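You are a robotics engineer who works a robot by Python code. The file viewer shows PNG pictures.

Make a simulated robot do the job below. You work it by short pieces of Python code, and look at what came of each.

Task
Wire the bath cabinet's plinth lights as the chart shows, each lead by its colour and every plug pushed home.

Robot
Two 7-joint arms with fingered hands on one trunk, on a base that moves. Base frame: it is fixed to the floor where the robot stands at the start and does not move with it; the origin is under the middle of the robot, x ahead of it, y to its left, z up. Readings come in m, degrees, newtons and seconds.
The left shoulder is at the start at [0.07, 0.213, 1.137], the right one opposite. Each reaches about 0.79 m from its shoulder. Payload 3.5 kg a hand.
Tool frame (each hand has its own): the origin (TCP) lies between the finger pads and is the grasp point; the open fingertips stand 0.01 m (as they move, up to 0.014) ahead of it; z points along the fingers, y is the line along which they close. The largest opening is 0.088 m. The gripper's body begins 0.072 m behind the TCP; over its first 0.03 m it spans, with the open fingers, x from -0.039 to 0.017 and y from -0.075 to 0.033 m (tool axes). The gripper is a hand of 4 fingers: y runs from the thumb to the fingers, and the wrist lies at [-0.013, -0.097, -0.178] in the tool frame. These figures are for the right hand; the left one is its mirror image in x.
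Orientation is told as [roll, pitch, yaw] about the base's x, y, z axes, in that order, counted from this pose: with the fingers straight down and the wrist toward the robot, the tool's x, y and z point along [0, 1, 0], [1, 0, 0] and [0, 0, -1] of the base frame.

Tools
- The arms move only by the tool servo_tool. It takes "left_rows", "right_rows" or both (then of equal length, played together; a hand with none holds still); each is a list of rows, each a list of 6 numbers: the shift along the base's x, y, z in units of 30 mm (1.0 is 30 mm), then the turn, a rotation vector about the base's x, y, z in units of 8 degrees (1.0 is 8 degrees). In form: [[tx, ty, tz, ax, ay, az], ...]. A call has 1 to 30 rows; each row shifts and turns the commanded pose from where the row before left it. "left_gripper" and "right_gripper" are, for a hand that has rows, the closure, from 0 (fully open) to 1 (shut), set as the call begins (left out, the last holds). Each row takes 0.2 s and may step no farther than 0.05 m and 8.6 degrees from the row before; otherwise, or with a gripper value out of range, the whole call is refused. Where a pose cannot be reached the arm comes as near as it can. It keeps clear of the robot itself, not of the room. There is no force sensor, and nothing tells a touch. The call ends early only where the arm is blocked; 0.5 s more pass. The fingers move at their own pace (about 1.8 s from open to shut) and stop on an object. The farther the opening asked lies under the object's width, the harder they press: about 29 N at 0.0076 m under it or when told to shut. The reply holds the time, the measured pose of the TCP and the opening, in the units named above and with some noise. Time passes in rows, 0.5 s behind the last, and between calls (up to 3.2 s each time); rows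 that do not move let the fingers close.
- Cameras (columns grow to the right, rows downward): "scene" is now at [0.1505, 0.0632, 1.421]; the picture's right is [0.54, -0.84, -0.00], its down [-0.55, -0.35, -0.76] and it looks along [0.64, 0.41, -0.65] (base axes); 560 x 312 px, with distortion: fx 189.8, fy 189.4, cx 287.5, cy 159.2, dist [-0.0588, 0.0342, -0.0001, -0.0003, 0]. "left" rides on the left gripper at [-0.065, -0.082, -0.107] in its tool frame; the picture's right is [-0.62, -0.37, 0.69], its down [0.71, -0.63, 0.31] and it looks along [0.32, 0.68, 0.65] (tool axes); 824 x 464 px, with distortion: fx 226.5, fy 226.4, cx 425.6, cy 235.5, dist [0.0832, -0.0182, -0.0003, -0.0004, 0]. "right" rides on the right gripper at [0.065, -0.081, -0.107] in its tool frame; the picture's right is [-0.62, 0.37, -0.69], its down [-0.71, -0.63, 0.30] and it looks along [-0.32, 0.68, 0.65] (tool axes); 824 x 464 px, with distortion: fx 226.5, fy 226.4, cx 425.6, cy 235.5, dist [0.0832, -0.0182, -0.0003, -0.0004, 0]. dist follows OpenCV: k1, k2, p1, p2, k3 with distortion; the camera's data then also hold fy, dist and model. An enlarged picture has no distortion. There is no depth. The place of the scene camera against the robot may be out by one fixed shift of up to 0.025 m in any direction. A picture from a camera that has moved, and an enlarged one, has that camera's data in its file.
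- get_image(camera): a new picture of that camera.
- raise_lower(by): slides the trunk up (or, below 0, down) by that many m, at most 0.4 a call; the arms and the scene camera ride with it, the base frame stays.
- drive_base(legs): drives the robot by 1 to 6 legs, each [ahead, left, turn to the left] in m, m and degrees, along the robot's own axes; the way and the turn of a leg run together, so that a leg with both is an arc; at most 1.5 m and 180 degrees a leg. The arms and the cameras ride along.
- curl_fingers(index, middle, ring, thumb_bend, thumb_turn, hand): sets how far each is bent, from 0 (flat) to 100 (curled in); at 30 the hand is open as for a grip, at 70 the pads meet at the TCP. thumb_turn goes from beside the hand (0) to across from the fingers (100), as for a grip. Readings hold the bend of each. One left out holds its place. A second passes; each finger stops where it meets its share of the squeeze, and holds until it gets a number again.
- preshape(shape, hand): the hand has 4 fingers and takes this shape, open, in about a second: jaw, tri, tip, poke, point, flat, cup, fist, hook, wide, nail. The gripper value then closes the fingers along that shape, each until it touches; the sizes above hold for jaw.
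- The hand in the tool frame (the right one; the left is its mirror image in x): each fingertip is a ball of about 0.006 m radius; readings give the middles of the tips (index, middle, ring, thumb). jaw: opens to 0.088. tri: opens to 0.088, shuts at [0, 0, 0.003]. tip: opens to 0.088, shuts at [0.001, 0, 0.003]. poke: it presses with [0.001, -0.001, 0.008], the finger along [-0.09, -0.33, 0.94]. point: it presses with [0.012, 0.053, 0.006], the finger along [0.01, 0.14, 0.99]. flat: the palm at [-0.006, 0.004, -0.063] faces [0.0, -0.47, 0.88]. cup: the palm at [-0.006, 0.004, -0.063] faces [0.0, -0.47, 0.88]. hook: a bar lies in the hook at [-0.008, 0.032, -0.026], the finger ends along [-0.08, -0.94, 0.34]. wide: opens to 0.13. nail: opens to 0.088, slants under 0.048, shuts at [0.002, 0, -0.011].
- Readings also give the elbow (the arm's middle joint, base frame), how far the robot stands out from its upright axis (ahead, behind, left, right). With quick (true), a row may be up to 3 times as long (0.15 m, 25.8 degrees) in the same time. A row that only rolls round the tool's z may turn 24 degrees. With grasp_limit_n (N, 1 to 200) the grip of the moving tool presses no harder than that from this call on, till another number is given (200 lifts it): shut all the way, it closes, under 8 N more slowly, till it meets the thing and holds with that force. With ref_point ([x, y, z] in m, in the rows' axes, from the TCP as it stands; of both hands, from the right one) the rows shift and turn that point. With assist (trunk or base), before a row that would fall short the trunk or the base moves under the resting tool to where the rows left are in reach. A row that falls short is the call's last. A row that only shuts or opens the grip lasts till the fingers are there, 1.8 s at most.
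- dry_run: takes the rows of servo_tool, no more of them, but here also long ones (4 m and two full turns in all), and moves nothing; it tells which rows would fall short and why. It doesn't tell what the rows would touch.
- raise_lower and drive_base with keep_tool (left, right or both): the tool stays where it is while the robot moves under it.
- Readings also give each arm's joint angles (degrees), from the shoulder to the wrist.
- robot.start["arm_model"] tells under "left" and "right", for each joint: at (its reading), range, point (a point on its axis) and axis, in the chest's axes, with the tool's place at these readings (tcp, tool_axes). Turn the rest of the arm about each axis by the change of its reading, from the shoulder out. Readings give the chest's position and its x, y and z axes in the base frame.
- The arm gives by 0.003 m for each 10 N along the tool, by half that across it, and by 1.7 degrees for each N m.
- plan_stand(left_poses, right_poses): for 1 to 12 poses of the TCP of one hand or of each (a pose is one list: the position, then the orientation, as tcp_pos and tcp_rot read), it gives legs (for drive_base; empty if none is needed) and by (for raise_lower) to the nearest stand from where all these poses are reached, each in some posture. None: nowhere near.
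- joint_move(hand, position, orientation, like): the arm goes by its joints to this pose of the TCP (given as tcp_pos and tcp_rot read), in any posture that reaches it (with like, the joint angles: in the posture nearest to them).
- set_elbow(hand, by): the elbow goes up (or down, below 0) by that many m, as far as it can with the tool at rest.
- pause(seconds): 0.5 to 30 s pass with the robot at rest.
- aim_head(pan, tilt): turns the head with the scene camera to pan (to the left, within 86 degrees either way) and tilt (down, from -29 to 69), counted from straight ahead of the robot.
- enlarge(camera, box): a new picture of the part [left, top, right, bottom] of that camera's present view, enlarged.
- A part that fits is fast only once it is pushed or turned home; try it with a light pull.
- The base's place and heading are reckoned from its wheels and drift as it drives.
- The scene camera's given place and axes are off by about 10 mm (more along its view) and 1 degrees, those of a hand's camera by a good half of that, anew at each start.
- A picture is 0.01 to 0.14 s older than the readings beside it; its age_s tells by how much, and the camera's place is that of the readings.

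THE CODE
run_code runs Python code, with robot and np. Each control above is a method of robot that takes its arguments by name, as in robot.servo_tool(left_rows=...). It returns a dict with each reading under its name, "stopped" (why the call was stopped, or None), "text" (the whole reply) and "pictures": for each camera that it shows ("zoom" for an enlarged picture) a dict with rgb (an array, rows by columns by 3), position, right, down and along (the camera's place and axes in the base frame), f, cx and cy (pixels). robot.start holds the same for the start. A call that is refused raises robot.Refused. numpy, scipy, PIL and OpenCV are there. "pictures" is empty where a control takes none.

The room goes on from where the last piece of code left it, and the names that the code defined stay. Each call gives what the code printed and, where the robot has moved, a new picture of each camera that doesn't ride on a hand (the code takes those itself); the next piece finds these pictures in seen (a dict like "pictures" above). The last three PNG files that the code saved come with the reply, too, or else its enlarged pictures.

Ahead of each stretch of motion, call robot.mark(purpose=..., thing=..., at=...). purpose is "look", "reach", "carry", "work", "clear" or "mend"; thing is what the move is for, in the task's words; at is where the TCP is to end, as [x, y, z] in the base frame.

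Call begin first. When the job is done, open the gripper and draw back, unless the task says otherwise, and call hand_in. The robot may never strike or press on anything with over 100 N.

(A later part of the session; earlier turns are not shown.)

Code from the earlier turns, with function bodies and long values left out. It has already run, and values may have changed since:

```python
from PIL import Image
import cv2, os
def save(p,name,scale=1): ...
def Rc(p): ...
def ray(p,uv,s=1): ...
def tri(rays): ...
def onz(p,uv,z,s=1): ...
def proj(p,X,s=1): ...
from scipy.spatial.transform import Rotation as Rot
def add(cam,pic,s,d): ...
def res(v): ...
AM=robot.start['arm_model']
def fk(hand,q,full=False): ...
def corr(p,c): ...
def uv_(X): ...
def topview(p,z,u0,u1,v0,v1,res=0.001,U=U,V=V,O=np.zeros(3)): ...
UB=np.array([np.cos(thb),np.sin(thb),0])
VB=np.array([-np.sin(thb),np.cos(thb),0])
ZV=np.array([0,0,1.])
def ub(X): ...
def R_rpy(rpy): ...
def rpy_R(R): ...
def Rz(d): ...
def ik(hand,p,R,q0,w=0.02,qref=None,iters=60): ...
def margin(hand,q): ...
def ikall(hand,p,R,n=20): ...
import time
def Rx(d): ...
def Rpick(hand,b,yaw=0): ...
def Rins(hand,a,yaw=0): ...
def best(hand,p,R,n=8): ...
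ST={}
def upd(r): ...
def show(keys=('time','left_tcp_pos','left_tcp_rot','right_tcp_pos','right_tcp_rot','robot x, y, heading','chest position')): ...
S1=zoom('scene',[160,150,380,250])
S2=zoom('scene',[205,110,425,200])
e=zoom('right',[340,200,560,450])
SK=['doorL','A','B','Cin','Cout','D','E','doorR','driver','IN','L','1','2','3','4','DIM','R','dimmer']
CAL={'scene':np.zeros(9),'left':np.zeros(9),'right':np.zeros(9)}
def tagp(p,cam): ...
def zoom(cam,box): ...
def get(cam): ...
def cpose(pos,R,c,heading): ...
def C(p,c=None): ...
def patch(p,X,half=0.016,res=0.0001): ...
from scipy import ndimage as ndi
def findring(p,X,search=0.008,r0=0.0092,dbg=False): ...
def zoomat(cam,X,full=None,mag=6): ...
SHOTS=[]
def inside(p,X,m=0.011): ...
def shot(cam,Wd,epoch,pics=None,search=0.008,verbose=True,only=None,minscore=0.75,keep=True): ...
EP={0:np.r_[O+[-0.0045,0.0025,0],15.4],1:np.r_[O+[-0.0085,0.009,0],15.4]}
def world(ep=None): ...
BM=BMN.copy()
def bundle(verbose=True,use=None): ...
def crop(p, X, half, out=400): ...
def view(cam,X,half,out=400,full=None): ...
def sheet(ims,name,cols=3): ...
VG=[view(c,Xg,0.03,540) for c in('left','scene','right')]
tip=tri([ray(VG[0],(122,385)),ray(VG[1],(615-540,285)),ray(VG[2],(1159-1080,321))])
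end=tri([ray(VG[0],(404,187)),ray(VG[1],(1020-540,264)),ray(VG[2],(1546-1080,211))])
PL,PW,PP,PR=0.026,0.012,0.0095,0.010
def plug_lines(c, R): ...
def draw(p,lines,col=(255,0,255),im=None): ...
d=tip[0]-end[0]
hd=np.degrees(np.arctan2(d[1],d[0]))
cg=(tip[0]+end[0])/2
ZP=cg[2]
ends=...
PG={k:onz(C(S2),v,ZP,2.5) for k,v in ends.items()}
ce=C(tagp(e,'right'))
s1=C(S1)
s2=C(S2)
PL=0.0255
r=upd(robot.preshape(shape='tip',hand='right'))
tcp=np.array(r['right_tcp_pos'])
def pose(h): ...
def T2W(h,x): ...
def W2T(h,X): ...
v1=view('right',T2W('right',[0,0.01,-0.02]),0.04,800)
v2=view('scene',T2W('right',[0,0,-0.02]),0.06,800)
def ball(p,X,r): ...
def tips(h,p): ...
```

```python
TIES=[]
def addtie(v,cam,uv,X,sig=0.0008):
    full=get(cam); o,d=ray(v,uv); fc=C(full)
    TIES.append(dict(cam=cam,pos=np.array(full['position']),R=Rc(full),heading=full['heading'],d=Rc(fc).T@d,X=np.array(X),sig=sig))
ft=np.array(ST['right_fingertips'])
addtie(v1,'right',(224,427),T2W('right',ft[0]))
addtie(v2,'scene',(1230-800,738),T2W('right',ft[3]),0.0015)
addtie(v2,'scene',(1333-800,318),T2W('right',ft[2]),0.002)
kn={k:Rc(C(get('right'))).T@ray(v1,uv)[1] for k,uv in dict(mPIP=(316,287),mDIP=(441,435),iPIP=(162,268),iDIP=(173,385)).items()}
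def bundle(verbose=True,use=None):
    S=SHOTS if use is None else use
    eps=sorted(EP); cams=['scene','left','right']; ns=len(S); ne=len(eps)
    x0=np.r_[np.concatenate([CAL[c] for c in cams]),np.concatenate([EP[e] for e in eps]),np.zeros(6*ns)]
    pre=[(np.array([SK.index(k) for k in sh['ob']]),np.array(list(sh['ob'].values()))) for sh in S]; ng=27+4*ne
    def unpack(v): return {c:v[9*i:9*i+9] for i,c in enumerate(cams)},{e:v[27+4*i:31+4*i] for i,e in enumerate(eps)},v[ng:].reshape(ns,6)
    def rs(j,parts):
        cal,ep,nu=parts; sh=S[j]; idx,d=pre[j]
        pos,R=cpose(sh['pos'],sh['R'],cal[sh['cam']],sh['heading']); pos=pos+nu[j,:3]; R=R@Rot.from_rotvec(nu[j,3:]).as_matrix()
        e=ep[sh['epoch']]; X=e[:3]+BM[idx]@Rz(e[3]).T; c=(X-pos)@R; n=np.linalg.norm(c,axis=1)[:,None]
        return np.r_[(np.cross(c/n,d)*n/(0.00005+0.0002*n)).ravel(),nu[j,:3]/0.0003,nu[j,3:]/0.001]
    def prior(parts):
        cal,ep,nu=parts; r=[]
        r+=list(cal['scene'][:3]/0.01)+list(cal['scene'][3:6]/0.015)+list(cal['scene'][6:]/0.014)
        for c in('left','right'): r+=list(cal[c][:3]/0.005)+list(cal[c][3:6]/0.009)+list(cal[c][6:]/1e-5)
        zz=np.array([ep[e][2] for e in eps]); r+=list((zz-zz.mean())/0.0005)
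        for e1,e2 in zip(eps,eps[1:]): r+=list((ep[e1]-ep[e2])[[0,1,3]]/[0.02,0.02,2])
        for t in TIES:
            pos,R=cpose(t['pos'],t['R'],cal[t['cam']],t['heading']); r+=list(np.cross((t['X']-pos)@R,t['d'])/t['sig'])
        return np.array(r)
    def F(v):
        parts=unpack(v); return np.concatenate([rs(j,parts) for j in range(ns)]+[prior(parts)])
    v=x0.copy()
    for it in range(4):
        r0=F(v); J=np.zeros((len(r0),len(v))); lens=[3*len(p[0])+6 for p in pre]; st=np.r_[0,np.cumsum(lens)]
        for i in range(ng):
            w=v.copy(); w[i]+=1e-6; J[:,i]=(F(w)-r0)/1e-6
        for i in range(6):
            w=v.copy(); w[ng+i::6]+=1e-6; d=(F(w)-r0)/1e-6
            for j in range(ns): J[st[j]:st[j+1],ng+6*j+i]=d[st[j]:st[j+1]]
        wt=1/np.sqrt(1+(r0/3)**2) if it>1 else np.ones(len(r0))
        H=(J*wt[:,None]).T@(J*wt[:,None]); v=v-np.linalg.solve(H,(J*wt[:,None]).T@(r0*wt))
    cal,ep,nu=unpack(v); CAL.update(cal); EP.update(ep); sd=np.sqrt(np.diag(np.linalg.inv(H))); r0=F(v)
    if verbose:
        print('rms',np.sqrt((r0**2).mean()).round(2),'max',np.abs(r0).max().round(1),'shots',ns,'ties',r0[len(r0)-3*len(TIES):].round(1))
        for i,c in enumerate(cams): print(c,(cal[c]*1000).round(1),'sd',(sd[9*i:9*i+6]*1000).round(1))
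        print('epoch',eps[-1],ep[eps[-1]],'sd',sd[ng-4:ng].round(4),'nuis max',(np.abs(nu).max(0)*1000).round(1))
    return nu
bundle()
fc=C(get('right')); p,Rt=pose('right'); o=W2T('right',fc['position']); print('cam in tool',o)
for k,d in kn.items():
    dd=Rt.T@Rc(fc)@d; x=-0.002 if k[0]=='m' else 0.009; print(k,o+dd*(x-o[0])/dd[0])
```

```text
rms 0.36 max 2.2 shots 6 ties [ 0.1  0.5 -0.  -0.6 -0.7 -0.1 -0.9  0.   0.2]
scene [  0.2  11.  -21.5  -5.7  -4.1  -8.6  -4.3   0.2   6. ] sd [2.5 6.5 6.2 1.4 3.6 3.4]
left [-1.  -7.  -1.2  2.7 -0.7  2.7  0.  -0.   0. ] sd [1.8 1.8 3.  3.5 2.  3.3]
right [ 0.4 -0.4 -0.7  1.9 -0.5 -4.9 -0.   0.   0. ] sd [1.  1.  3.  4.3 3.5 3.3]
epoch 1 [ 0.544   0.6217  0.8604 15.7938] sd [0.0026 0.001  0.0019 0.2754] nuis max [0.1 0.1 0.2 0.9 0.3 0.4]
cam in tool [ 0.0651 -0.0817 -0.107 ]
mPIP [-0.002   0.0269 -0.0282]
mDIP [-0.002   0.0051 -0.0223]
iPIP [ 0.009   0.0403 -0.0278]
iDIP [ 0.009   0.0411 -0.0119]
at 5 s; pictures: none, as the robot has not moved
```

```python
from scipy.spatial.transform import Slerp
from scipy.interpolate import CubicSpline, PchipInterpolator
def bw(u,v,z): return u*UB+v*VB+z*ZV
def mkpath(p0,R0,wps,vmax=0.035,wmax=7.0,n=None,nmin=2):
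    P=np.array([p0]+[w[0] for w in wps]); Rs=[R0]+[w[1] for w in wps]
    seg=[max(np.linalg.norm(P[i+1]-P[i])/vmax,np.degrees(Rot.from_matrix(Rs[i+1]@Rs[i].T).magnitude())/wmax,1e-3)*(wps[i][2] if len(wps[i])>2 else 1) for i in range(len(wps))]
    T=np.r_[0,np.cumsum(seg)]; f=PchipInterpolator(T,P); sl=Slerp(T,Rot.from_matrix(Rs))
    N=max(nmin,int(np.ceil(T[-1]*1.12+1.5))) if n is None else n
    while True:
        w=np.minimum(np.minimum(np.arange(N)+0.7,N-np.arange(N)-0.5),2.0); t=np.clip(np.r_[0,np.cumsum(w)]/w.sum()*T[-1],0,T[-1])
        Q=f(t); Q[0]=P[0]; RR=sl(t); dp=np.diff(Q,axis=0); dr=np.degrees((RR[1:]*RR[:-1].inv()).as_rotvec())
        if np.linalg.norm(dp,axis=1).max()<0.049 and np.linalg.norm(dr,axis=1).max()<8.5: break
        N+=1
    return np.c_[dp/0.03,dr/8]
def plan(paths,**kw):
    rows={h:mkpath(*pose(h),w,**kw) for h,w in paths.items()}
    n=max(len(r) for r in rows.values()); kw2=dict(kw); kw2['n']=n
    return {h:(r if len(r)==n else mkpath(*pose(h),paths[h],**kw2)) for h,r in rows.items()}
def dry(paths,**kw):
    rows=plan(paths,**kw); out={}
    for h,r in rows.items():
        if len(r)>30:
            k=int(np.ceil(len(r)/30)); r=np.array([np.r_[c[:,:3].sum(0),np.degrees(np.prod([Rot.from_rotvec(np.radians(x*8)) for x in c[::-1,3:]]).as_rotvec())/8] for c in [r[i:i+k] for i in range(0,len(r),k)]])
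        out[h+'_rows']=r.tolist()
    return robot.dry_run(**out)['text']
def move(paths,grip={},extra={},quiet=False,**kw):
    rows=plan(paths,**kw); n=len(next(iter(rows.values()))); k=int(np.ceil(n/30)); m=int(np.ceil(n/k))
    for i in range(0,n,m):
        a={h+'_rows':r[i:i+m].tolist() for h,r in rows.items()}
        if i==0: a.update({h+'_gripper':g for h,g in grip.items()})
        r=upd(robot.servo_tool(**a,**extra))
        if r['stopped']: print(r['text'][:400]); break
    if not quiet:
        for h,w in paths.items():
            p,R=pose(h); print(h,'rows',n,'err mm',((p-w[-1][0])*1000).round(1),'deg',np.degrees(Rot.from_matrix(R@w[-1][1].T).as_rotvec()).round(1),'w',ST[h+'_width'],'q',ST[h+'_joint angles'],'elbow',ub(np.array(ST[h+'_elbow'])).round(2))
    return r
def newepoch():
    k=max(EP); EP[k+1]=EP[k].copy(); return k+1
def fitboard(cams=('scene','left','right'),search=0.008,verbose=False,only=None,bv=True):
    got={}
    for c in cams:
        sh=shot(c,world(),max(EP),search=search,verbose=verbose,only=only); got[c]=list(sh['ob']) if sh else []
    print(got); bundle(bv)
robot.mark(purpose='reach',thing='plug of the green lead',at=PG['green'].tolist())
r=upd(robot.drive_base(legs=[[0.045,0,0]])); print(ub(np.r_[ST['robot x, y, heading'][:2],0]),ST['robot x, y, heading'])
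newepoch(); fitboard()
B=40; 
Pg=PG['green']+[0.002,-0.001,0.0026]
Rg=Rpick('right',B,18.8)
print(dry({'right':[(Pg+[0,0,0.06],Rg),(Pg,Rg)]}))
Image.new('RGB',(8,8)).save('a.png')
```

```text
[0.2884 0.3251 0.    ] [0.1661, 0.4016, 19.9]
{'scene': ['doorL', 'A', 'B', 'Cin', 'Cout', 'D', 'E', 'doorR', 'driver', 'IN', 'L', '1', '2', '3', '4', 'DIM', 'R', 'dimmer'], 'left': ['doorL', 'A', 'B', 'Cin', 'Cout', 'driver', 'IN', 'L', '1'], 'right': ['Cin', 'Cout', 'D', 'E', 'doorR', '4']}
rms 0.42 max 2.1 shots 9 ties [-0.   0.4  0.  -0.4 -0.7 -0.1 -0.8 -0.   0.1]
scene [  1.6  10.9 -20.7  -6.8  -6.1  -9.6  -3.8   0.5   6.6] sd [2.3 6.5 6.1 1.2 3.5 3.4]
left [-2.2 -7.9 -0.7  0.8 -0.1  1.8  0.  -0.   0. ] sd [1.8 1.7 2.9 3.4 1.9 3.2]
right [ 0.2  0.1 -0.3  4.   0.1 -3.7 -0.  -0.   0. ] sd [0.9 1.  3.  4.  3.  3.2]
epoch 2 [ 0.5436  0.6222  0.8608 15.9332] sd [0.0026 0.0011 0.0019 0.2724] nuis max [0.1 0.3 0.5 1.2 0.9 0.8]
every row is in reach
right fingertips at the last pose, as now bent (base frame): [[0.788, 0.586, 0.822], [0.75, 0.539, 0.849], [0.752, 0.525, 0.845], [0.696, 0.554, 0.823]]
at 7 s; pictures: scene, a.png
```

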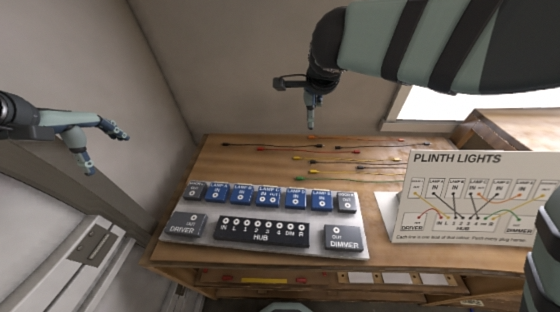

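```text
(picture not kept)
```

```python
r=upd(robot.preshape(shape='tip',hand='left'))
LW=(bw(0.68,0.62,1.03),Rpick('left',B,18.8-25))
paths={'right':[(Pg+[0,0,0.15],Rpick('right',25,18.8))],'left':[LW]}
print(dry(paths))
move(paths,grip={'right':0.72,'left':0.72})
fitboard()
show(('right_bend','right_fingertips','left_fingertips','chest position'))
sheet([view('right',T2W('right',[0,0,0]),0.03,540),view('left',T2W('left',[0,0,0]),0.03,540),view('scene',T2W('right',[0,0,0]),0.04,540)],'a.png')
```

```text
every row is in reach
left fingertips at the last pose, as now bent (base frame): [[0.488, 0.801, 1.03], [0.44, 0.837, 1.056], [0.438, 0.851, 1.051], [0.39, 0.812, 1.031]]
right fingertips at the last pose, as now bent (base frame): [[0.79, 0.587, 0.968], [0.75, 0.547, 1.003], [0.752, 0.532, 1.003], [0.698, 0.555, 0.969]]
STOPPED stopped in row 9 (left hand): the arm was blocked; the commanded pose is now the measured one
time: 9.8
left_tcp_pos: [0.4343, 0.8241, 1.0531]
left_tcp_rot: [-32.7, 1.1, -1.2]
left_width: 0.0232
left_shape: tip
left_bend: [58.0, 93.0, 95.0, 59.0, 100.0]
left_fingertips: [[0.0005, 0.0178, 0.0039], [0.0065, -0.0033, -0.0393], [0.0209, -0.006, -0.0467], [-0.0002, -0.0181, 0.0026]]
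left_joint angles: [154.2, 15.9, -50.6, 111.9, -71.5, -32.4, -17.2]
left_elbow: [0.2508, 0.7695, 1.3804]
right_tc
right rows 10 err mm [-4.7 -3.6 30.8] deg [-4.5 -1.3  0.1] w 0.0217 q [130.8, 16.5, 42.3, 94.9, 28.0, -1.6, 0.4] elbow [0.59 0.06 1.31]
left rows 10 err mm [-5.4 15.7 23.1] deg [7.4 0.6 4.9] w 0.0232 q [154.2, 15.9, -50.6, 111.9, -71.5, -32.4, -17.2] elbow [0.49 0.65 1.38]
{'scene': ['doorL', 'A', 'B', 'Cin', 'Cout', 'D', 'E', 'doorR', 'driver', 'IN', 'L', '1', '2', '3', '4', 'DIM', 'R', 'dimmer'], 'left': ['A', 'B', 'Cin', 'Cout', 'D', 'E', 'doorR', 'driver', 'IN', 'L', '1', '2', '3', '4', 'DIM', 'R', 'dimmer'], 'right': ['Cin', 'Cout']}
rms 0.43 max 1.9 shots 12 ties [ 0.1  0.  -0.  -0.5 -0.   0.1 -1.1  0.4  0.3]
scene [  1.1  10.7 -19.4  -7.6  -8.2 -11.2  -2.   -2.5   5.4] sd [2.2 6.4 6.  1.1 1.5 1.5]
left [ 0.  -9.3  1.  -0.7 -1.7  0.4  0.   0.   0. ] sd [0.7 0.8 0.8 1.3 1.2 1.5]
right [ 0.2  0.4  2.8  6.2 -0.3 -5.1  0.  -0.   0. ] sd [0.8 0.7 1.  2.5 2.2 1.4]
epoch 2 [ 0.5463  0.6218  0.8584 16.0806] sd [0.0009 0.0005 0.0006 0.1108] nuis max [0.2 0.3 0.6 1.5 1.3 1. ]
right_bend [59.0, 93.0, 95.0, 60.0, 100.0]
right_fingertips [[0.0002, 0.0167, 0.0029], [-0.007, -0.0033, -0.0383], [-0.0213, -0.0062, -0.0454], [-0.001, -0.0189, 0.0024]]
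left_fingertips [[0.0005, 0.0178, 0.0039], [0.0065, -0.0033, -0.0393], [0.0209, -0.006, -0.0467], [-0.0002, -0.0181, 0.0026]]
chest position [0.1668, 0.4051, 1.1367]
at 10 s; pictures: scene, a.png
```

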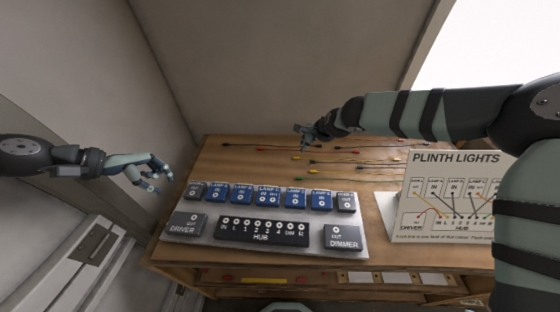

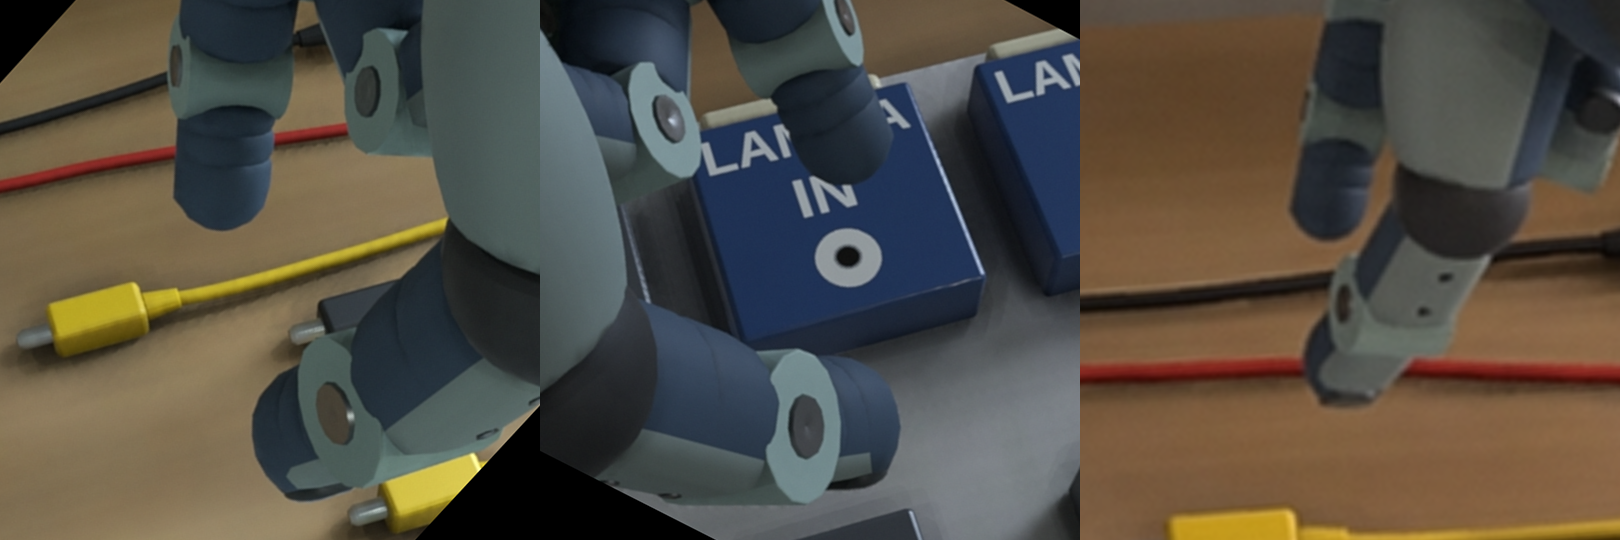

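```python
def chest():
    return np.array(ST['chest position']),np.array(ST['chest axes']).T
def armpts(h,q=None):
    c,A=chest(); P,R,pts,axs=fk(h,ST[h+'_joint angles'] if q is None else q,True); return np.vstack([pts,P])@A.T+c
for h in('left','right'): print(h,'\n',np.array([ub(x) for x in armpts(h)]).round(3), ub(pose(h)[0]))
print(ST['stands out'])
a=zoom('scene',[0,60,260,312]); save(a,'a.png',2)
b=get('right'); c=get('left'); sheet([b,c],'b.png',1)
```

```text
left 
 [[0.354 0.474 1.137]
 [0.353 0.542 1.137]
 [0.39  0.567 1.213]
 [0.488 0.647 1.379]
 [0.566 0.794 1.229]
 [0.626 0.767 1.2  ]
 [0.648 0.733 1.162]
 [0.677 0.634 1.055]] [0.6801 0.6366 1.0531]
right 
 [[0.36  0.183 1.137]
 [0.361 0.116 1.137]
 [0.426 0.092 1.193]
 [0.595 0.055 1.309]
 [0.74  0.199 1.218]
 [0.785 0.219 1.166]
 [0.818 0.234 1.124]
 [0.882 0.292 1.003]] [0.8854 0.2936 1.0018]
[0.635, 0.265, 0.523, 0.349]
at 10 s; pictures: a.png, b.png
```

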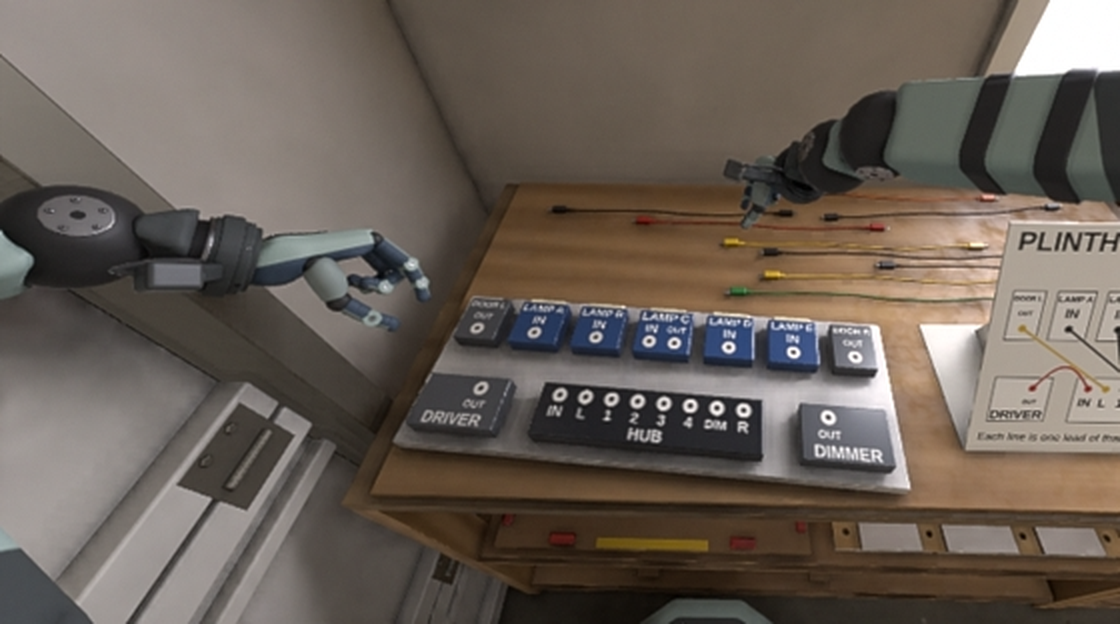

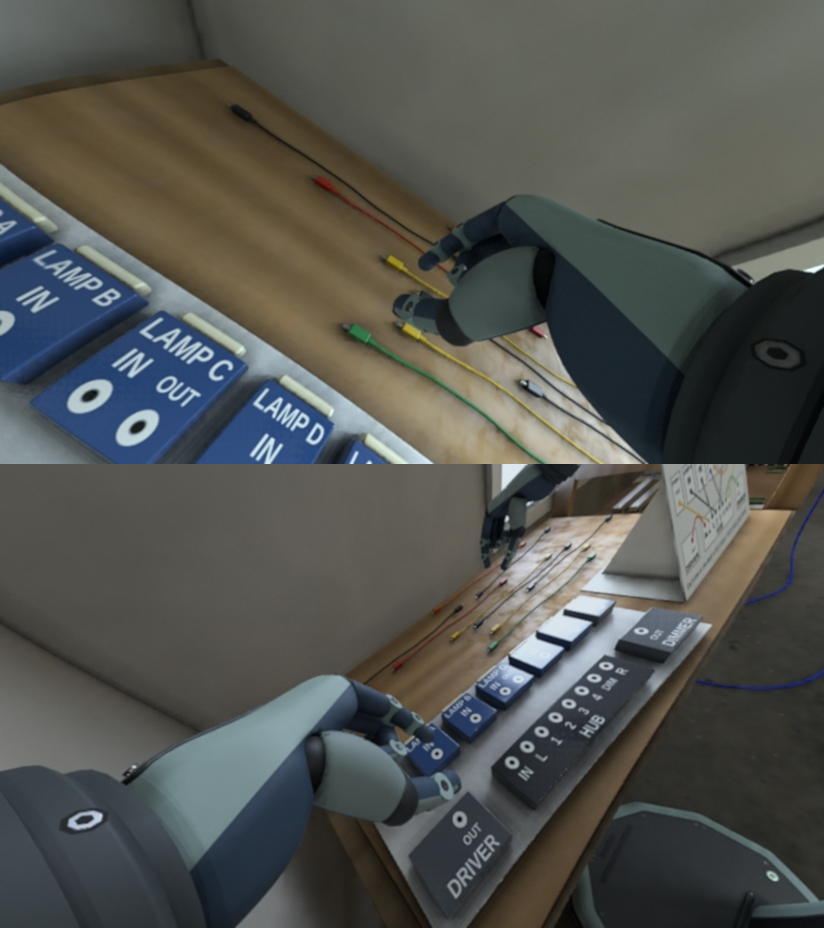

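```python
def simrows(h,rows,q=None,p=None,R=None,ch=None):
    c,A=chest() if ch is None else ch
    q=np.array(ST[h+'_joint angles'] if q is None else q,float)
    if p is None: p,R=pose(h)
    out=[]
    for r in rows:
        p=p+r[:3]*0.03; R=Rot.from_rotvec(np.radians(r[3:]*8)).as_matrix()@R
        q,e,pts=ik(h,A.T@(p-c),A.T@R,q,iters=25); out.append((q,e,np.vstack([pts@A.T+c,p]),R))
    return out
def boxd(X,lo,hi): return np.linalg.norm(np.maximum(0,np.maximum(lo-X,X-hi)),axis=-1)
def spheres(h,pts,R):
    S=[];r=[]
    for (i,j,ra) in((1,3,0.062),(3,4,0.056),(4,5,0.052),(5,6,0.04)):
        for t in np.linspace(0,1,6): S.append(pts[i]*(1-t)+pts[j]*t); r.append(ra)
    sx=1 if h=='right' else -1
    for x,ra in(((-0.013,-0.055,-0.125),0.034),((-0.01,-0.02,-0.08),0.03),((-0.01,0.012,-0.05),0.024),((0.065,-0.085,-0.113),0.02)):
        S.append(pts[-1]+R@(np.array(x)*[sx,1,1])); r.append(ra)
    return np.array(S),np.array(r)
def clear(h,pts,R):
    S,r=spheres(h,pts,R); B_=np.c_[S@UB,S@VB,S[:,2]]
    ch=np.min([boxd(B_,np.array([0.64+0.155*t,-0.42,0.81]),np.array([0.83,0.015,0.81+0.272*min(1,t+0.17)])) for t in np.linspace(0,1,7)],axis=0)
    return dict(wall=(0.82-B_[:,1]-r).min(),back=(1.19-B_[:,0]-r).min(),chart=(ch-r).min(),board=(np.minimum(boxd(B_,np.array([0.59,0.09,0.5]),np.array([0.85,0.73,0.86])),boxd(B_,np.array([0.56,-0.46,0]),np.array([1.2,0.78,0.815])))-r).min())
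def check(paths,**kw):
    rows=plan(paths,**kw); sims={h:simrows(h,r) for h,r in rows.items()}; ok=True
    for h,s_ in sims.items():
        cl=[clear(h,x[2],x[3]) for x in s_]; m={k:round(min(c[k] for c in cl),3) for k in cl[0]}
        print(h,'n',len(s_),'maxerr',round(max(x[1] for x in s_),4),'minmargin',round(min(margin(h,x[0]) for x in s_)),'end q',s_[-1][0].round(),'elbow',ub(s_[-1][2][3]).round(2),{k:float(v) for k,v in m.items()})
    n=len(next(iter(rows.values()))); dm=9
    for i in range(n):
        ss=[spheres(h,*(sims[h][i][2:] if h in sims else (armpts(h),pose(h)[1]))) for h in('left','right')]
        dm=min(dm,(np.linalg.norm(ss[0][0][:,None]-ss[1][0][None],axis=2)-ss[0][1][:,None]-ss[1][1][None]).min())
    print('arm-arm',round(dm,3),'|',dry(paths,**kw).split('\n')[0][:300])
    return sims
for h,q0 in(('right',[151.4,3.5,43.5,86.2,46.4,-27.1,-6.9]),('left',[164.4,-12.8,-64.7,116,-59.7,-25.9,-11.9])):
    c,A=chest(); P,R=fk(h,q0); P=A@P+c; R=A@R
    print(h,simrows(h,mkpath(P,R,[pose(h)]),q0,P,R)[-1][0].round(),ST[h+'_joint angles'])
LW=(bw(0.70,0.53,1.04),Rpick('left',15,18.8-10))
_=check({'left':[LW],'right':[(Pg+[0,0,0.045],Rg)]})
```

```text
right [130.  16.  43.  94.  28.  -2.  -0.] [130.8, 16.5, 42.3, 94.9, 28.0, -1.6, 0.4]
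left [153.  16. -51. 111. -73. -32. -16.] [154.2, 15.9, -50.6, 111.9, -71.5, -32.4, -17.2]
left n 6 maxerr 0.0001 minmargin 6 end q [159. -17. -40. 134. -60.  -4. -12.] elbow [0.48 0.47 1.4 ] {'wall': -0.019, 'back': 0.45, 'chart': 0.509, 'board': 0.202}
right n 6 maxerr 0.0001 minmargin 40 end q [105.  25.  40.  90.  -1.  10. -10.] elbow [0.63 0.01 1.18] {'wall': 0.488, 'back': 0.263, 'chart': 0.035, 'board': 0.034}
arm-arm 0.261 | every row is in reach
at 10 s; pictures: scene
```

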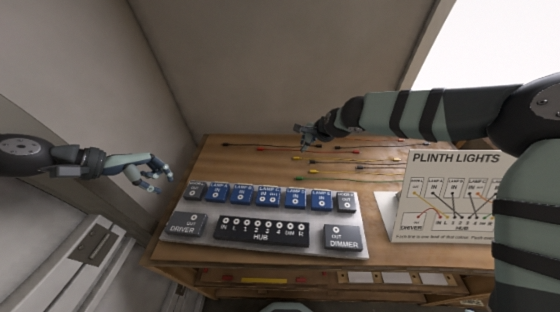

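```python
HB=18.8
def nullopt(h,p,R,q,ch=None,n=25):
    c,A=chest() if ch is None else ch; lo,hi=np.array(AM[h]['range']).T
    q,e,_=ik(h,A.T@(p-c),A.T@R,q)
    for i in range(n):
        P,Rm,pts,axs=fk(h,q,True); J=np.r_[np.cross(axs,P-pts).T,0.25*axs.T]; nv=np.linalg.svd(J)[2][-1]
        g=1/(q-lo+2)**3-1/(hi-q+2)**3; s_=g@nv
        q,e,_=ik(h,A.T@(p-c),A.T@R,q+np.sign(s_)*nv*8*(1-i/n))
    return q,e
Wd=world()
qR=np.array([100,25,40,90,-1,10,-10.])
for zc in(1.137,1.2):
  ch=(np.r_[chest()[0][:2],zc],chest()[1])
  for h,pk,socks_ in(('right',bw(0.92,0.27,0.83),['doorR','E','dimmer','DIM','D','2','IN']),('left',bw(0.90,0.20,0.83),['dimmer','R','D','Cin','B','doorL','driver'])):
    Rp=Rpick(h,40,HB); q0,e=nullopt(h,pk,Rp,qR,ch); print(zc,h,'pick',q0.round(),round(e,4))
    sg=1 if h=='right' else -1
    for k in socks_:
        row=[]
        for yaw in(20,35,50,65,80):
            Ri=Rins(h,50,HB+sg*yaw); Pi=Wd[k]+[0,0,0.018]
            s_=simrows(h,mkpath(pk,Rp,[(pk+[0,0,0.12],Rp),(Pi+[0,0,0.08],Ri),(Pi,Ri)],vmax=0.048,wmax=8.4),q0,pk,Rp,ch)
            cl=clear(h,*s_[-1][2:]); row.append('%s/%.2f/%.2f'%('--' if max(x[1] for x in s_)>0.002 else round(margin(h,s_[-1][0])),cl['wall'] if h=='left' else cl['chart'],cl['board']))
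        print('  ',k,row)
```

```text
1.137 right pick [ 88.  31.  60.  77.   8.   4. -27.] 0.0001
   doorR ['1/0.13/0.02', '2/0.13/0.02', '8/0.11/0.02', '8/0.08/0.02', '11/0.05/0.02']
   E ['2/0.22/0.02', '3/0.21/0.02', '12/0.18/0.02', '11/0.11/0.02', '12/0.08/0.02']
   dimmer ['--/0.18/0.03', '--/0.18/0.03', '--/0.17/0.03', '--/0.08/0.03', '--/0.11/0.03']
   DIM ['--/0.28/0.03', '--/0.28/0.03', '--/0.27/0.03', '--/0.27/0.03', '--/0.13/0.03']
   D ['--/0.26/0.02', '--/0.25/0.02', '3/0.26/0.02', '19/0.20/0.02', '18/0.11/0.02']
   2 ['--/0.27/0.03', '--/0.26/0.03', '--/0.25/0.03', '--/0.25/0.03', '1/0.27/0.03']
   IN ['--/0.24/0.03', '--/0.21/0.03', '--/0.21/0.03', '--/0.21/0.03', '1/0.23/0.03']
1.137 left pick [ 77.   4.  81.  62.  22.  17. -32.] 0.0001
   dimmer ['--/0.22/0.03', '--/0.22/0.03', '--/0.22/0.03', '--/0.22/0.03', '1/0.22/0.03']
   R ['--/0.22/0.03', '--/0.22/0.03', '--/0.22/0.03', '--/0.22/0.03', '12/0.22/0.03']
   D ['--/0.22/0.02', '--/0.22/0.02', '4/0.22/0.02', '22/0.22/0.02', '23/0.15/0.02']
   Cin ['2/0.22/0.02', '1/0.22/0.02', '7/0.19/0.02', '15/0.06/0.02', '16/0.01/0.02']
   B ['1/0.22/0.02', '1/0.20/0.02', '14/0.05/0.02', '13/-0.03/0.02', '16/-0.04/0.02']
   doorL ['21/-0.01/0.02', '18/-0.06/0.02', '20/-0.07/0.02', '13/-0.08/0.02', '5/-0.08/0.02']
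   driver ['--/0.19/0.03', '--/0.00/0.03', '--/-0.08/0.03', '--/-0.07/0.03', '1/-0.08/0.03']
1.2 right pick [ 78.  28.  61.  68.   2.   2. -31.] 0.0002
   doorR ['2/0.13/0.02', '1/0.13/0.02', '16/0.11/0.02', '6/0.08/0.02', '5/0.05/0.02']
   E ['--/0.22/0.02', '2/0.21/0.02', '8/0.18/0.02', '19/0.11/0.02', '11/0.08/0.02']
   dimmer ['--/0.18/0.03', '--/0.18/0.03', '--/0.17/0.03', '--/0.11/0.03', '--/0.12/0.03']
   DIM ['--/0.27/0.03', '--/0.26/0.03', '--/0.26/0.03', '--/0.25/0.03', '2/0.24/0.03']
   D ['--/0.25/0.02', '--/0.25/0.02', '4/0.24/0.02', '19/0.19/0.02', '26/0.11/0.02']
   2 ['--/0.25/0.03', '--/0.24/0.03', '--/0.24/0.03', '--/0.24/0.03', '1/0.26/0.03']
   IN ['--/0.23/0.03', '--/0.23/0.03', '--/0.23/0.03', '--/0.23/0.03', '1/0.23/0.03']
1.2 left pick [ 67.   0.  82.  50.  16.  13. -41.] 0.0002
   dimmer ['--/0.22/0.03', '--/0.22/0.03', '--/0.22/0.03', '--/0.22/0.03', '1/0.22/0.03']
   R ['--/0.22/0.03', '--/0.22/0.03', '--/0.22/0.03', '--/0.22/0.03', '6/0.22/0.03']
   D ['--/0.22/0.02', '--/0.22/0.02', '5/0.22/0.02', '21/0.22/0.02', '30/0.17/0.02']
   Cin ['1/0.22/0.02', '3/0.22/0.02', '19/0.19/0.02', '23/0.09/0.02', '12/0.02/0.02']
   B ['3/0.22/0.02', '4/0.21/0.02', '21/0.10/0.02', '11/-0.01/0.02', '7/-0.03/0.02']
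   doorL ['29/-0.00/0.02', '26/-0.05/0.02', '15/-0.07/0.02', '9/-0.07/0.02', '3/-0.07/0.02']
   driver ['--/0.19/0.03', '--/0.01/0.03', '--/0.01/0.03', '--/-0.08/0.03', '--/-0.08/0.03']
at 10 s; pictures: none, as the robot has not moved
```

```python
t=time.time()
I3=(np.zeros(3),np.eye(3))
for zc in(1.137,1.25):
    print('zc',zc,' cells: best margin@yaw (elbow y) for yaws 20,45,70,95')
    for x in(0.40,0.47,0.54,0.61):
        for y in(-0.3,-0.15,0.0,0.15):
            row=[]
            for yaw in(20,45,70,95):
                p=np.array([x,y,0.876-zc]); R=Rins('right',50,yaw)
                q,e=nullopt('right',p,R,[95,15,50,110,0,50,-60],I3,n=12)
                row.append('  --     ' if e>0.002 else '%2d(%5.2f)'%(margin('right',q),fk('right',q,True)[2][3][1]))
            print(x,y,row)
print(time.time()-t)
```

```text
zc 1.137  cells: best margin@yaw (elbow y) for yaws 20,45,70,95
0.4 -0.3 [' 1(-0.11)', '  --     ', ' 6(-0.43)', ' 9(-0.42)']
0.4 -0.15 ['  --     ', '  --     ', '  --     ', ' 5(-0.33)']
0.4 0.0 ['  --     ', '  --     ', ' 1(-0.09)', ' 8(-0.26)']
0.4 0.15 ['  --     ', '  --     ', '  --     ', '28(-0.21)']
0.47 -0.3 ['15(-0.21)', '11(-0.37)', '18(-0.42)', '21(-0.42)']
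0.47 -0.15 [' 4(-0.11)', '13(-0.17)', '10(-0.33)', '19(-0.35)']
0.47 0.0 ['  --     ', ' 2(-0.09)', '21(-0.30)', '21(-0.31)']
0.47 0.15 ['  --     ', ' 8(-0.11)', '17(-0.16)', '29(-0.22)']
0.54 -0.3 ['31(-0.27)', '24(-0.44)', '32(-0.41)', '30(-0.42)']
0.54 -0.15 ['12(-0.14)', '28(-0.31)', '24(-0.38)', '32(-0.36)']
0.54 0.0 ['  --     ', '14(-0.15)', '34(-0.29)', '36(-0.30)']
0.54 0.15 ['  --     ', ' 7(-0.11)', '18(-0.16)', '28(-0.21)']
0.61 -0.3 ['36(-0.31)', '41(-0.41)', '45(-0.40)', '38(-0.41)']
0.61 -0.15 ['18(-0.18)', '44(-0.33)', '41(-0.36)', '39(-0.35)']
0.61 0.0 [' 9(-0.12)', '28(-0.21)', '39(-0.27)', '40(-0.29)']
0.61 0.15 ['  --     ', ' 3(-0.09)', '15(-0.15)', '23(-0.19)']
zc 1.25  cells: best margin@yaw (elbow y) for yaws 20,45,70,95
0.4 -0.3 ['18(-0.42)', '13(-0.17)', ' 4(-0.42)', ' 8(-0.42)']
0.4 -0.15 [' 5(-0.34)', '17(-0.32)', '  --     ', ' 2(-0.31)']
0.4 0.0 ['  --     ', '13(-0.24)', '21(-0.19)', '16(-0.21)']
0.4 0.15 ['  --     ', ' 6(-0.10)', '14(-0.15)', '21(-0.18)']
0.47 -0.3 ['30(-0.41)', '27(-0.38)', '20(-0.42)', '18(-0.42)']
0.47 -0.15 [' 3(-0.10)', '27(-0.32)', '24(-0.31)', '18(-0.33)']
0.47 0.0 ['  --     ', '28(-0.23)', '33(-0.25)', '28(-0.25)']
0.47 0.15 ['  --     ', ' 7(-0.11)', '15(-0.15)', '23(-0.19)']
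0.54 -0.3 ['44(-0.39)', '40(-0.37)', '34(-0.40)', '28(-0.41)']
0.54 -0.15 ['12(-0.15)', '40(-0.32)', '40(-0.32)', '30(-0.33)']
0.54 0.0 ['11(-0.13)', '28(-0.22)', '35(-0.26)', '34(-0.26)']
0.54 0.15 ['  --     ', ' 4(-0.09)', '14(-0.15)', '21(-0.18)']
0.61 -0.3 ['55(-0.36)', '55(-0.37)', '44(-0.38)', '37(-0.40)']
0.61 -0.15 ['35(-0.25)', '45(-0.31)', '46(-0.32)', '38(-0.33)']
0.61 0.0 ['11(-0.13)', '24(-0.20)', '33(-0.25)', '34(-0.26)']
0.61 0.15 ['  --     ', '  --     ', '10(-0.12)', '16(-0.16)']
18.77220892906189
at 10 s; pictures: none, as the robot has not moved
```

```python
def jcheck(h,q1):
    q0=np.array(ST[h+'_joint angles']); c,A=chest(); out=[]
    for t in np.linspace(0,1,11):
        q=q0*(1-t)+q1*t; pts=armpts(h,q); R=A@fk(h,q)[1]; cl=clear(h,pts,R); out.append((round(t,1),ub(pts[-1]).round(2),{k:round(float(v),3) for k,v in cl.items()}))
    return out
LW=(bw(0.76,0.53,1.05),Rpick('left',5,HB))
c,A=chest()
for seed in([125,10,30,110,30,10,-10],[110,20,55,110,40,10,-20]):
    q,e,pts=ik('left',A.T@(LW[0]-c),A.T@LW[1],seed); print(q.round(),e,ub(armpts('left',q)[3]))
    for o in jcheck('left',q): print(o)
```

```text
[161.  32.  27. 124.  35.  -4. -11.] 9.669868342358338e-06 [0.4563 0.6897 1.372 ]
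(np.float64(0.0), array([0.68, 0.63, 1.05]), {'wall': -0.03, 'back': 0.465, 'chart': 0.592, 'board': 0.207})
(np.float64(0.1), array([0.7 , 0.62, 1.04]), {'wall': -0.011, 'back': 0.446, 'chart': 0.592, 'board': 0.189})
(np.float64(0.2), array([0.71, 0.6 , 1.02]), {'wall': 0.01, 'back': 0.431, 'chart': 0.592, 'board': 0.174})
(np.float64(0.3), array([0.72, 0.59, 1.01]), {'wall': 0.034, 'back': 0.418, 'chart': 0.58, 'board': 0.163})
(np.float64(0.4), array([0.73, 0.57, 1.  ]), {'wall': 0.059, 'back': 0.409, 'chart': 0.56, 'board': 0.156})
(np.float64(0.5), array([0.74, 0.56, 1.  ]), {'wall': 0.084, 'back': 0.402, 'chart': 0.536, 'board': 0.153})
(np.float64(0.6), array([0.75, 0.55, 1.  ]), {'wall': 0.084, 'back': 0.397, 'chart': 0.514, 'board': 0.155})
(np.float64(0.7), array([0.75, 0.54, 1.  ]), {'wall': 0.08, 'back': 0.394, 'chart': 0.494, 'board': 0.162})
(np.float64(0.8), array([0.76, 0.53, 1.01]), {'wall': 0.076, 'back': 0.392, 'chart': 0.478, 'board': 0.175})
(np.float64(0.9), array([0.76, 0.53, 1.03]), {'wall': 0.072, 'back': 0.392, 'chart': 0.466, 'board': 0.192})
(np.float64(1.0), array([0.76, 0.53, 1.05]), {'wall': 0.068, 'back': 0.394, 'chart': 0.458, 'board': 0.215})
[145.  47.  55. 123.  61.  -0. -16.] 1.2070193757607335e-05 [0.4893 0.744  1.3053]
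(np.float64(0.0), array([0.68, 0.63, 1.05]), {'wall': -0.03, 'back': 0.465, 'chart': 0.592, 'board': 0.207})
(np.float64(0.1), array([0.7 , 0.61, 1.02]), {'wall': -0.008, 'back': 0.442, 'chart': 0.592, 'board': 0.174})
(np.float64(0.2), array([0.72, 0.59, 1.  ]), {'wall': 0.019, 'back': 0.425, 'chart': 0.582, 'board': 0.147})
(np.float64(0.3), array([0.73, 0.57, 0.98]), {'wall': 0.049, 'back': 0.413, 'chart': 0.558, 'board': 0.127})
(np.float64(0.4), array([0.73, 0.54, 0.96]), {'wall': 0.07, 'back': 0.405, 'chart': 0.532, 'board': 0.115})
(np.float64(0.5), array([0.74, 0.52, 0.96]), {'wall': 0.06, 'back': 0.399, 'chart': 0.504, 'board': 0.112})
(np.float64(0.6), array([0.75, 0.51, 0.96]), {'wall': 0.051, 'back': 0.395, 'chart': 0.48, 'board': 0.117})
(np.float64(0.7), array([0.75, 0.5 , 0.97]), {'wall': 0.042, 'back': 0.393, 'chart': 0.462, 'board': 0.131})
(np.float64(0.8), array([0.75, 0.5 , 0.99]), {'wall': 0.033, 'back': 0.391, 'chart': 0.452, 'board': 0.152})
(np.float64(0.9), array([0.76, 0.51, 1.02]), {'wall': 0.024, 'back': 0.391, 'chart': 0.45, 'board': 0.181})
(np.float64(1.0), array([0.76, 0.53, 1.05]), {'wall': 0.014, 'back': 0.394, 'chart': 0.458, 'board': 0.215})
at 10 s; pictures: none, as the robot has not moved
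```

```python
LW=(bw(0.76,0.60,1.04),Rpick('left',0,HB))
q,e,pts=ik('left',A.T@(LW[0]-c),A.T@LW[1],[125,10,20,110,25,10,-10]); print(q.round(),e,ub(armpts('left',q)[3]),[o[2]['wall'] for o in jcheck('left',q)])
robot.mark(purpose='mend',thing='left arm off the door frame',at=LW[0].tolist())
r=upd(robot.joint_move(hand='left',position=LW[0].tolist(),orientation=rpy_R(LW[1]).tolist(),like=q.tolist())); print(ST['left_joint angles'],ub(np.array(ST['left_elbow'])),ST['stands out'],ST['time'])
robot.mark(purpose='reach',thing='plug of the green lead',at=Pg.tolist())
move({'right':[(Pg+[0,0,0.04],Rg)]})
fitboard()
VG=[view(c,Pg,0.035,540) for c in('right','scene','left')]; sheet(VG,'a.png')
```

```text
[167.  30.  10. 123.  26.  -5. -21.] 3.240895228427529e-05 [0.4359 0.688  1.381 ] [-0.03, -0.016, 0.0, 0.018, 0.037, 0.056, 0.076, 0.081, 0.077, 0.074, 0.07]
[167.9, 31.1, 10.5, 124.4, 27.2, -4.5, -20.9] [0.432  0.6907 1.384 ] [0.636, 0.265, 0.433, 0.35] 13.2
right rows 6 err mm [ 0.1 -2.4  1.1] deg [ 0.1 -0.2 -0.1] w 0.0247 q [105.0, 25.5, 38.5, 91.0, -2.0, 11.5, -9.7] elbow [0.63 0.01 1.19]
{'scene': ['doorL', 'A', 'B', 'Cin', 'Cout', 'D', 'E', 'doorR', 'driver', 'IN', 'L', '1', '2', '3', '4', 'DIM', 'R', 'dimmer'], 'left': ['doorL', 'A', 'B', 'Cin', 'Cout', 'driver', 'IN', 'L', '1'], 'right': []}
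rms 0.45 max 3.4 shots 14 ties [ 0.6 -0.2 -0.  -0.6 -0.4  0.  -1.1  0.1  0.2]
scene [  0.7  10.9 -19.8  -7.4  -8.1 -11.3  -1.9  -2.3   5.3] sd [2.2 6.4 6.  1.  1.4 1.4]
left [-0.3 -9.   0.7 -1.1 -1.4  0.5  0.  -0.   0. ] sd [0.7 0.8 0.7 1.3 1.1 1.4]
right [ 0.1  0.   2.7  6.2 -0.6 -5.1  0.  -0.   0. ] sd [0.7 0.7 1.  2.5 2.2 1.4]
epoch 2 [ 0.5463  0.6223  0.8585 16.0756] sd [0.0009 0.0005 0.0006 0.1078] nuis max [1.  0.3 0.6 1.6 2.1 1. ]
at 15 s; pictures: scene, a.png
```

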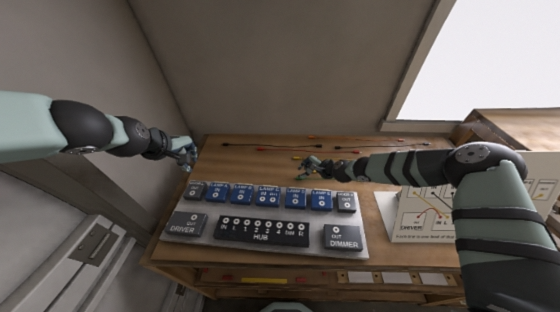

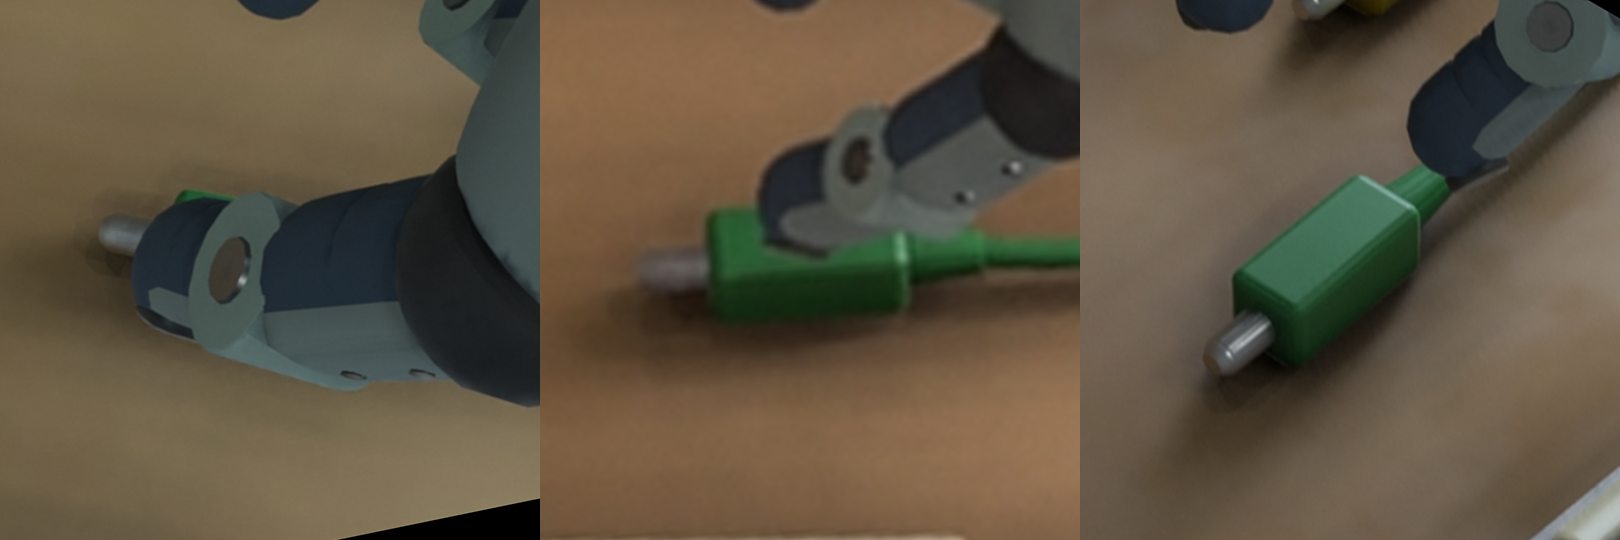

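```python
from scipy.spatial import ConvexHull
def mkparts(PL=0.0255,PW=0.0118,rr=0.0013,PP=0.0095,pr=0.00275):
    dirs=np.array([[np.cos(a)*np.cos(b),np.cos(a)*np.sin(b),np.sin(a)] for a in np.radians([-90,-60,-30,0,30,60,90]) for b in np.radians(np.arange(0,360,30))])
    h=np.array([PL/2,PW/2,PW/2])-rr
    body=np.vstack([np.array([a,b,c])*h+rr*dirs for a in(-1,1) for b in(-1,1) for c in(-1,1)])
    t=np.radians(np.arange(0,360,10)); ring=lambda x,r:np.c_[np.full(36,x),r*np.cos(t),r*np.sin(t)]
    pin=np.vstack([ring(PL/2,pr),ring(PL/2+PP-0.0014,pr),ring(PL/2+PP,0.0016)])
    rel=np.vstack([ring(-PL/2,0.0036),ring(-PL/2-0.010,0.0025)])
    return [body,pin,rel]
PARTS=mkparts(); TIPX=0.0255/2+0.0095
def contour(p,c,R,occ=(),step=4,zmin=None):
    hs=[]
    for M in PARTS:
        uv=proj(p,c+M@R.T); H=ConvexHull(uv); hs.append((M[H.vertices],uv[H.vertices],H.equations))
    X=[];N=[];W=[]
    for j,(M,uv,eq) in enumerate(hs):
        d=np.roll(uv,-1,0)-uv; ln=np.linalg.norm(d,axis=1); cs=np.r_[0,np.cumsum(ln)]; s_=np.arange(0,cs[-1],step); i=np.searchsorted(cs,s_,'right')-1; f=((s_-cs[i])/ln[i])[:,None]
        x=M[i]*(1-f)+np.roll(M,-1,0)[i]*f; n=np.c_[d[i,1],-d[i,0]]/ln[i][:,None]; q=uv[i]+d[i]*f; ok=np.ones(len(x),bool)
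        for k,(M2,uv2,eq2) in enumerate(hs):
            if k==j: continue
            ins=(q@eq2[:,:2].T+eq2[:,2]).max(1)<2
            front=j>0 and k==0 and ((p['position']-c)@R[:,0])*(1 if j==1 else -1)>0.013
            if not front: ok&=~ins
        X.append(x[ok]);N.append(n[ok]);W.append(np.full(ok.sum(),[1,2,0.6][j]))
    X=np.vstack(X);N=np.vstack(N);W=np.concatenate(W); Xw=c+X@R.T; ok=np.ones(len(X),bool)
    d=Xw-p['position']; L=np.linalg.norm(d,axis=1); d/=L[:,None]
    for o,r in occ:
        w=o-p['position']; t=d@w; ok&=~((np.linalg.norm(w-d*t[:,None],axis=1)<r)&(t<L+0.001))
    if zmin is not None: ok&=Xw[:,2]>zmin
    return X[ok],N[ok],W[ok]
def handocc(h):
    f=np.array(ST[h+'_fingertips']); sx=np.array([1 if h=='right' else -1,1,1]); out=[]
    for base,ch in((f[3],[((0,0,0),0.0068),((0.001,-0.004,-0.012),0.0088),((0.003,-0.010,-0.032),0.009),((0.004,-0.016,-0.055),0.015)]),(f[0],[((0,0,0),0.0066),((0.001,0.006,-0.013),0.008),((0.003,0.012,-0.028),0.008)])):
        for (a,ra),(b,rb) in zip(ch,ch[1:]):
            for t in np.linspace(0,1,5): out.append((T2W(h,base+(np.array(a)*(1-t)+np.array(b)*t)*sx),ra*(1-t)+rb*t))
    for x in((-0.008,0.004,-0.022),(-0.008,0.014,-0.025),(-0.008,0,-0.031),(-0.021,0.002,-0.028)): out.append((T2W(h,np.array(x)*sx),0.0085))
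    return out
def fitplug(views,c,R,sig,occ=(),axes=None,zmin=None,seed=0):
    # sig: search half ranges, 3 shifts (m) along 'axes' and 3 turns (rad) about 'axes'
    rg=np.random.default_rng(seed); sig=np.array(sig,float); axes=np.eye(3) if axes is None else axes; c=np.array(c,float)
    labs=[cv2.cvtColor((v['rgb'].astype(np.float32)/255)**0.75,cv2.COLOR_RGB2Lab)*np.array([1,1.3,1.3],np.float32) for v in views]
    for fr,bl in((1,3.5),(0.35,2.2),(0.12,1.4),(0.05,1.2)):
        Js=[];Gs=[];Ws=[]; K=90
        for v,lab in zip(views,labs):
            X,N,W=contour(v,c,R,occ,zmin=zmin)
            if len(X)==0: continue
            Xw=X@R.T; uv=proj(v,c+Xw); J=np.zeros((len(X),6))
            for i in range(3):
                J[:,i]=((proj(v,c+Xw+1e-5*axes[:,i])-uv)*N).sum(1)/1e-5
                J[:,3+i]=((proj(v,c+Xw+1e-4*np.cross(axes[:,i],Xw))-uv)*N).sum(1)/1e-4
            s_=np.arange(-K,K+1); l2=cv2.GaussianBlur(lab,(0,0),1.0)
            pr=cv2.remap(l2,(uv[:,0:1]+N[:,0:1]*s_).astype(np.float32),(uv[:,1:2]+N[:,1:2]*s_).astype(np.float32),cv2.INTER_LINEAR,borderMode=cv2.BORDER_REPLICATE)
            g=np.linalg.norm(np.gradient(pr,axis=1),axis=2); g=g/(g+2.0); g=ndi.gaussian_filter1d(g,bl,axis=1)
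            Js.append(J);Gs.append(g);Ws.append(W*v.get('w',1))
        J=np.vstack(Js);G=np.vstack(Gs);W=np.concatenate(Ws); ar=np.arange(len(J))[None,:]
        def sc(D):
            s_=np.clip(D@J.T+K,0,2*K-1.001); i=s_.astype(int); f=s_-i
            return ((G[ar,i]*(1-f)+G[ar,i+1]*f)@W)/W.sum()
        D=rg.uniform(-1,1,(6000 if fr==1 else 1500,6))*sig*fr; D[0]=0
        for k in range(5):
            S_=sc(D); top=D[np.argsort(-S_)[:25]]; D=np.vstack([top,np.repeat(top,30,0)+rg.normal(size=(750,6))*sig*fr*0.18*0.6**k])
        S_=sc(D); d=D[S_.argmax()]; c=c+axes@d[:3]; R=Rot.from_rotvec(axes@d[3:]).as_matrix()@R
    return c,R,float(S_.max())
def overlay(v,c,R,occ=(),zmin=None,extra=[]):
    im=draw(v,extra,(0,255,255)); X,N,W=contour(v,c,R,occ,step=7,zmin=zmin)
    if len(X):
        for q in proj(v,c+X@R.T): cv2.circle(im,tuple(np.round(q*16).astype(int).tolist()),20,(255,0,255),-1,cv2.LINE_AA,4)
    return im
def hdg(R): return np.degrees(np.arctan2(R[1,0],R[0,0]))
occ=handocc('right')
c_,R_,s_=fitplug(VG,Pg,Rz(108.8),[0.004,0.004,0.003,0,0,0.1],occ); print(c_,hdg(R_),s_)
sheet([overlay(v,c_,R_,occ,extra=tips('right',v)) for v in VG],'a.png')
```

```text
[0.7491 0.5722 0.818 ] 109.50476549983705 0.46021243098466597
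at 15 s; pictures: a.png
```

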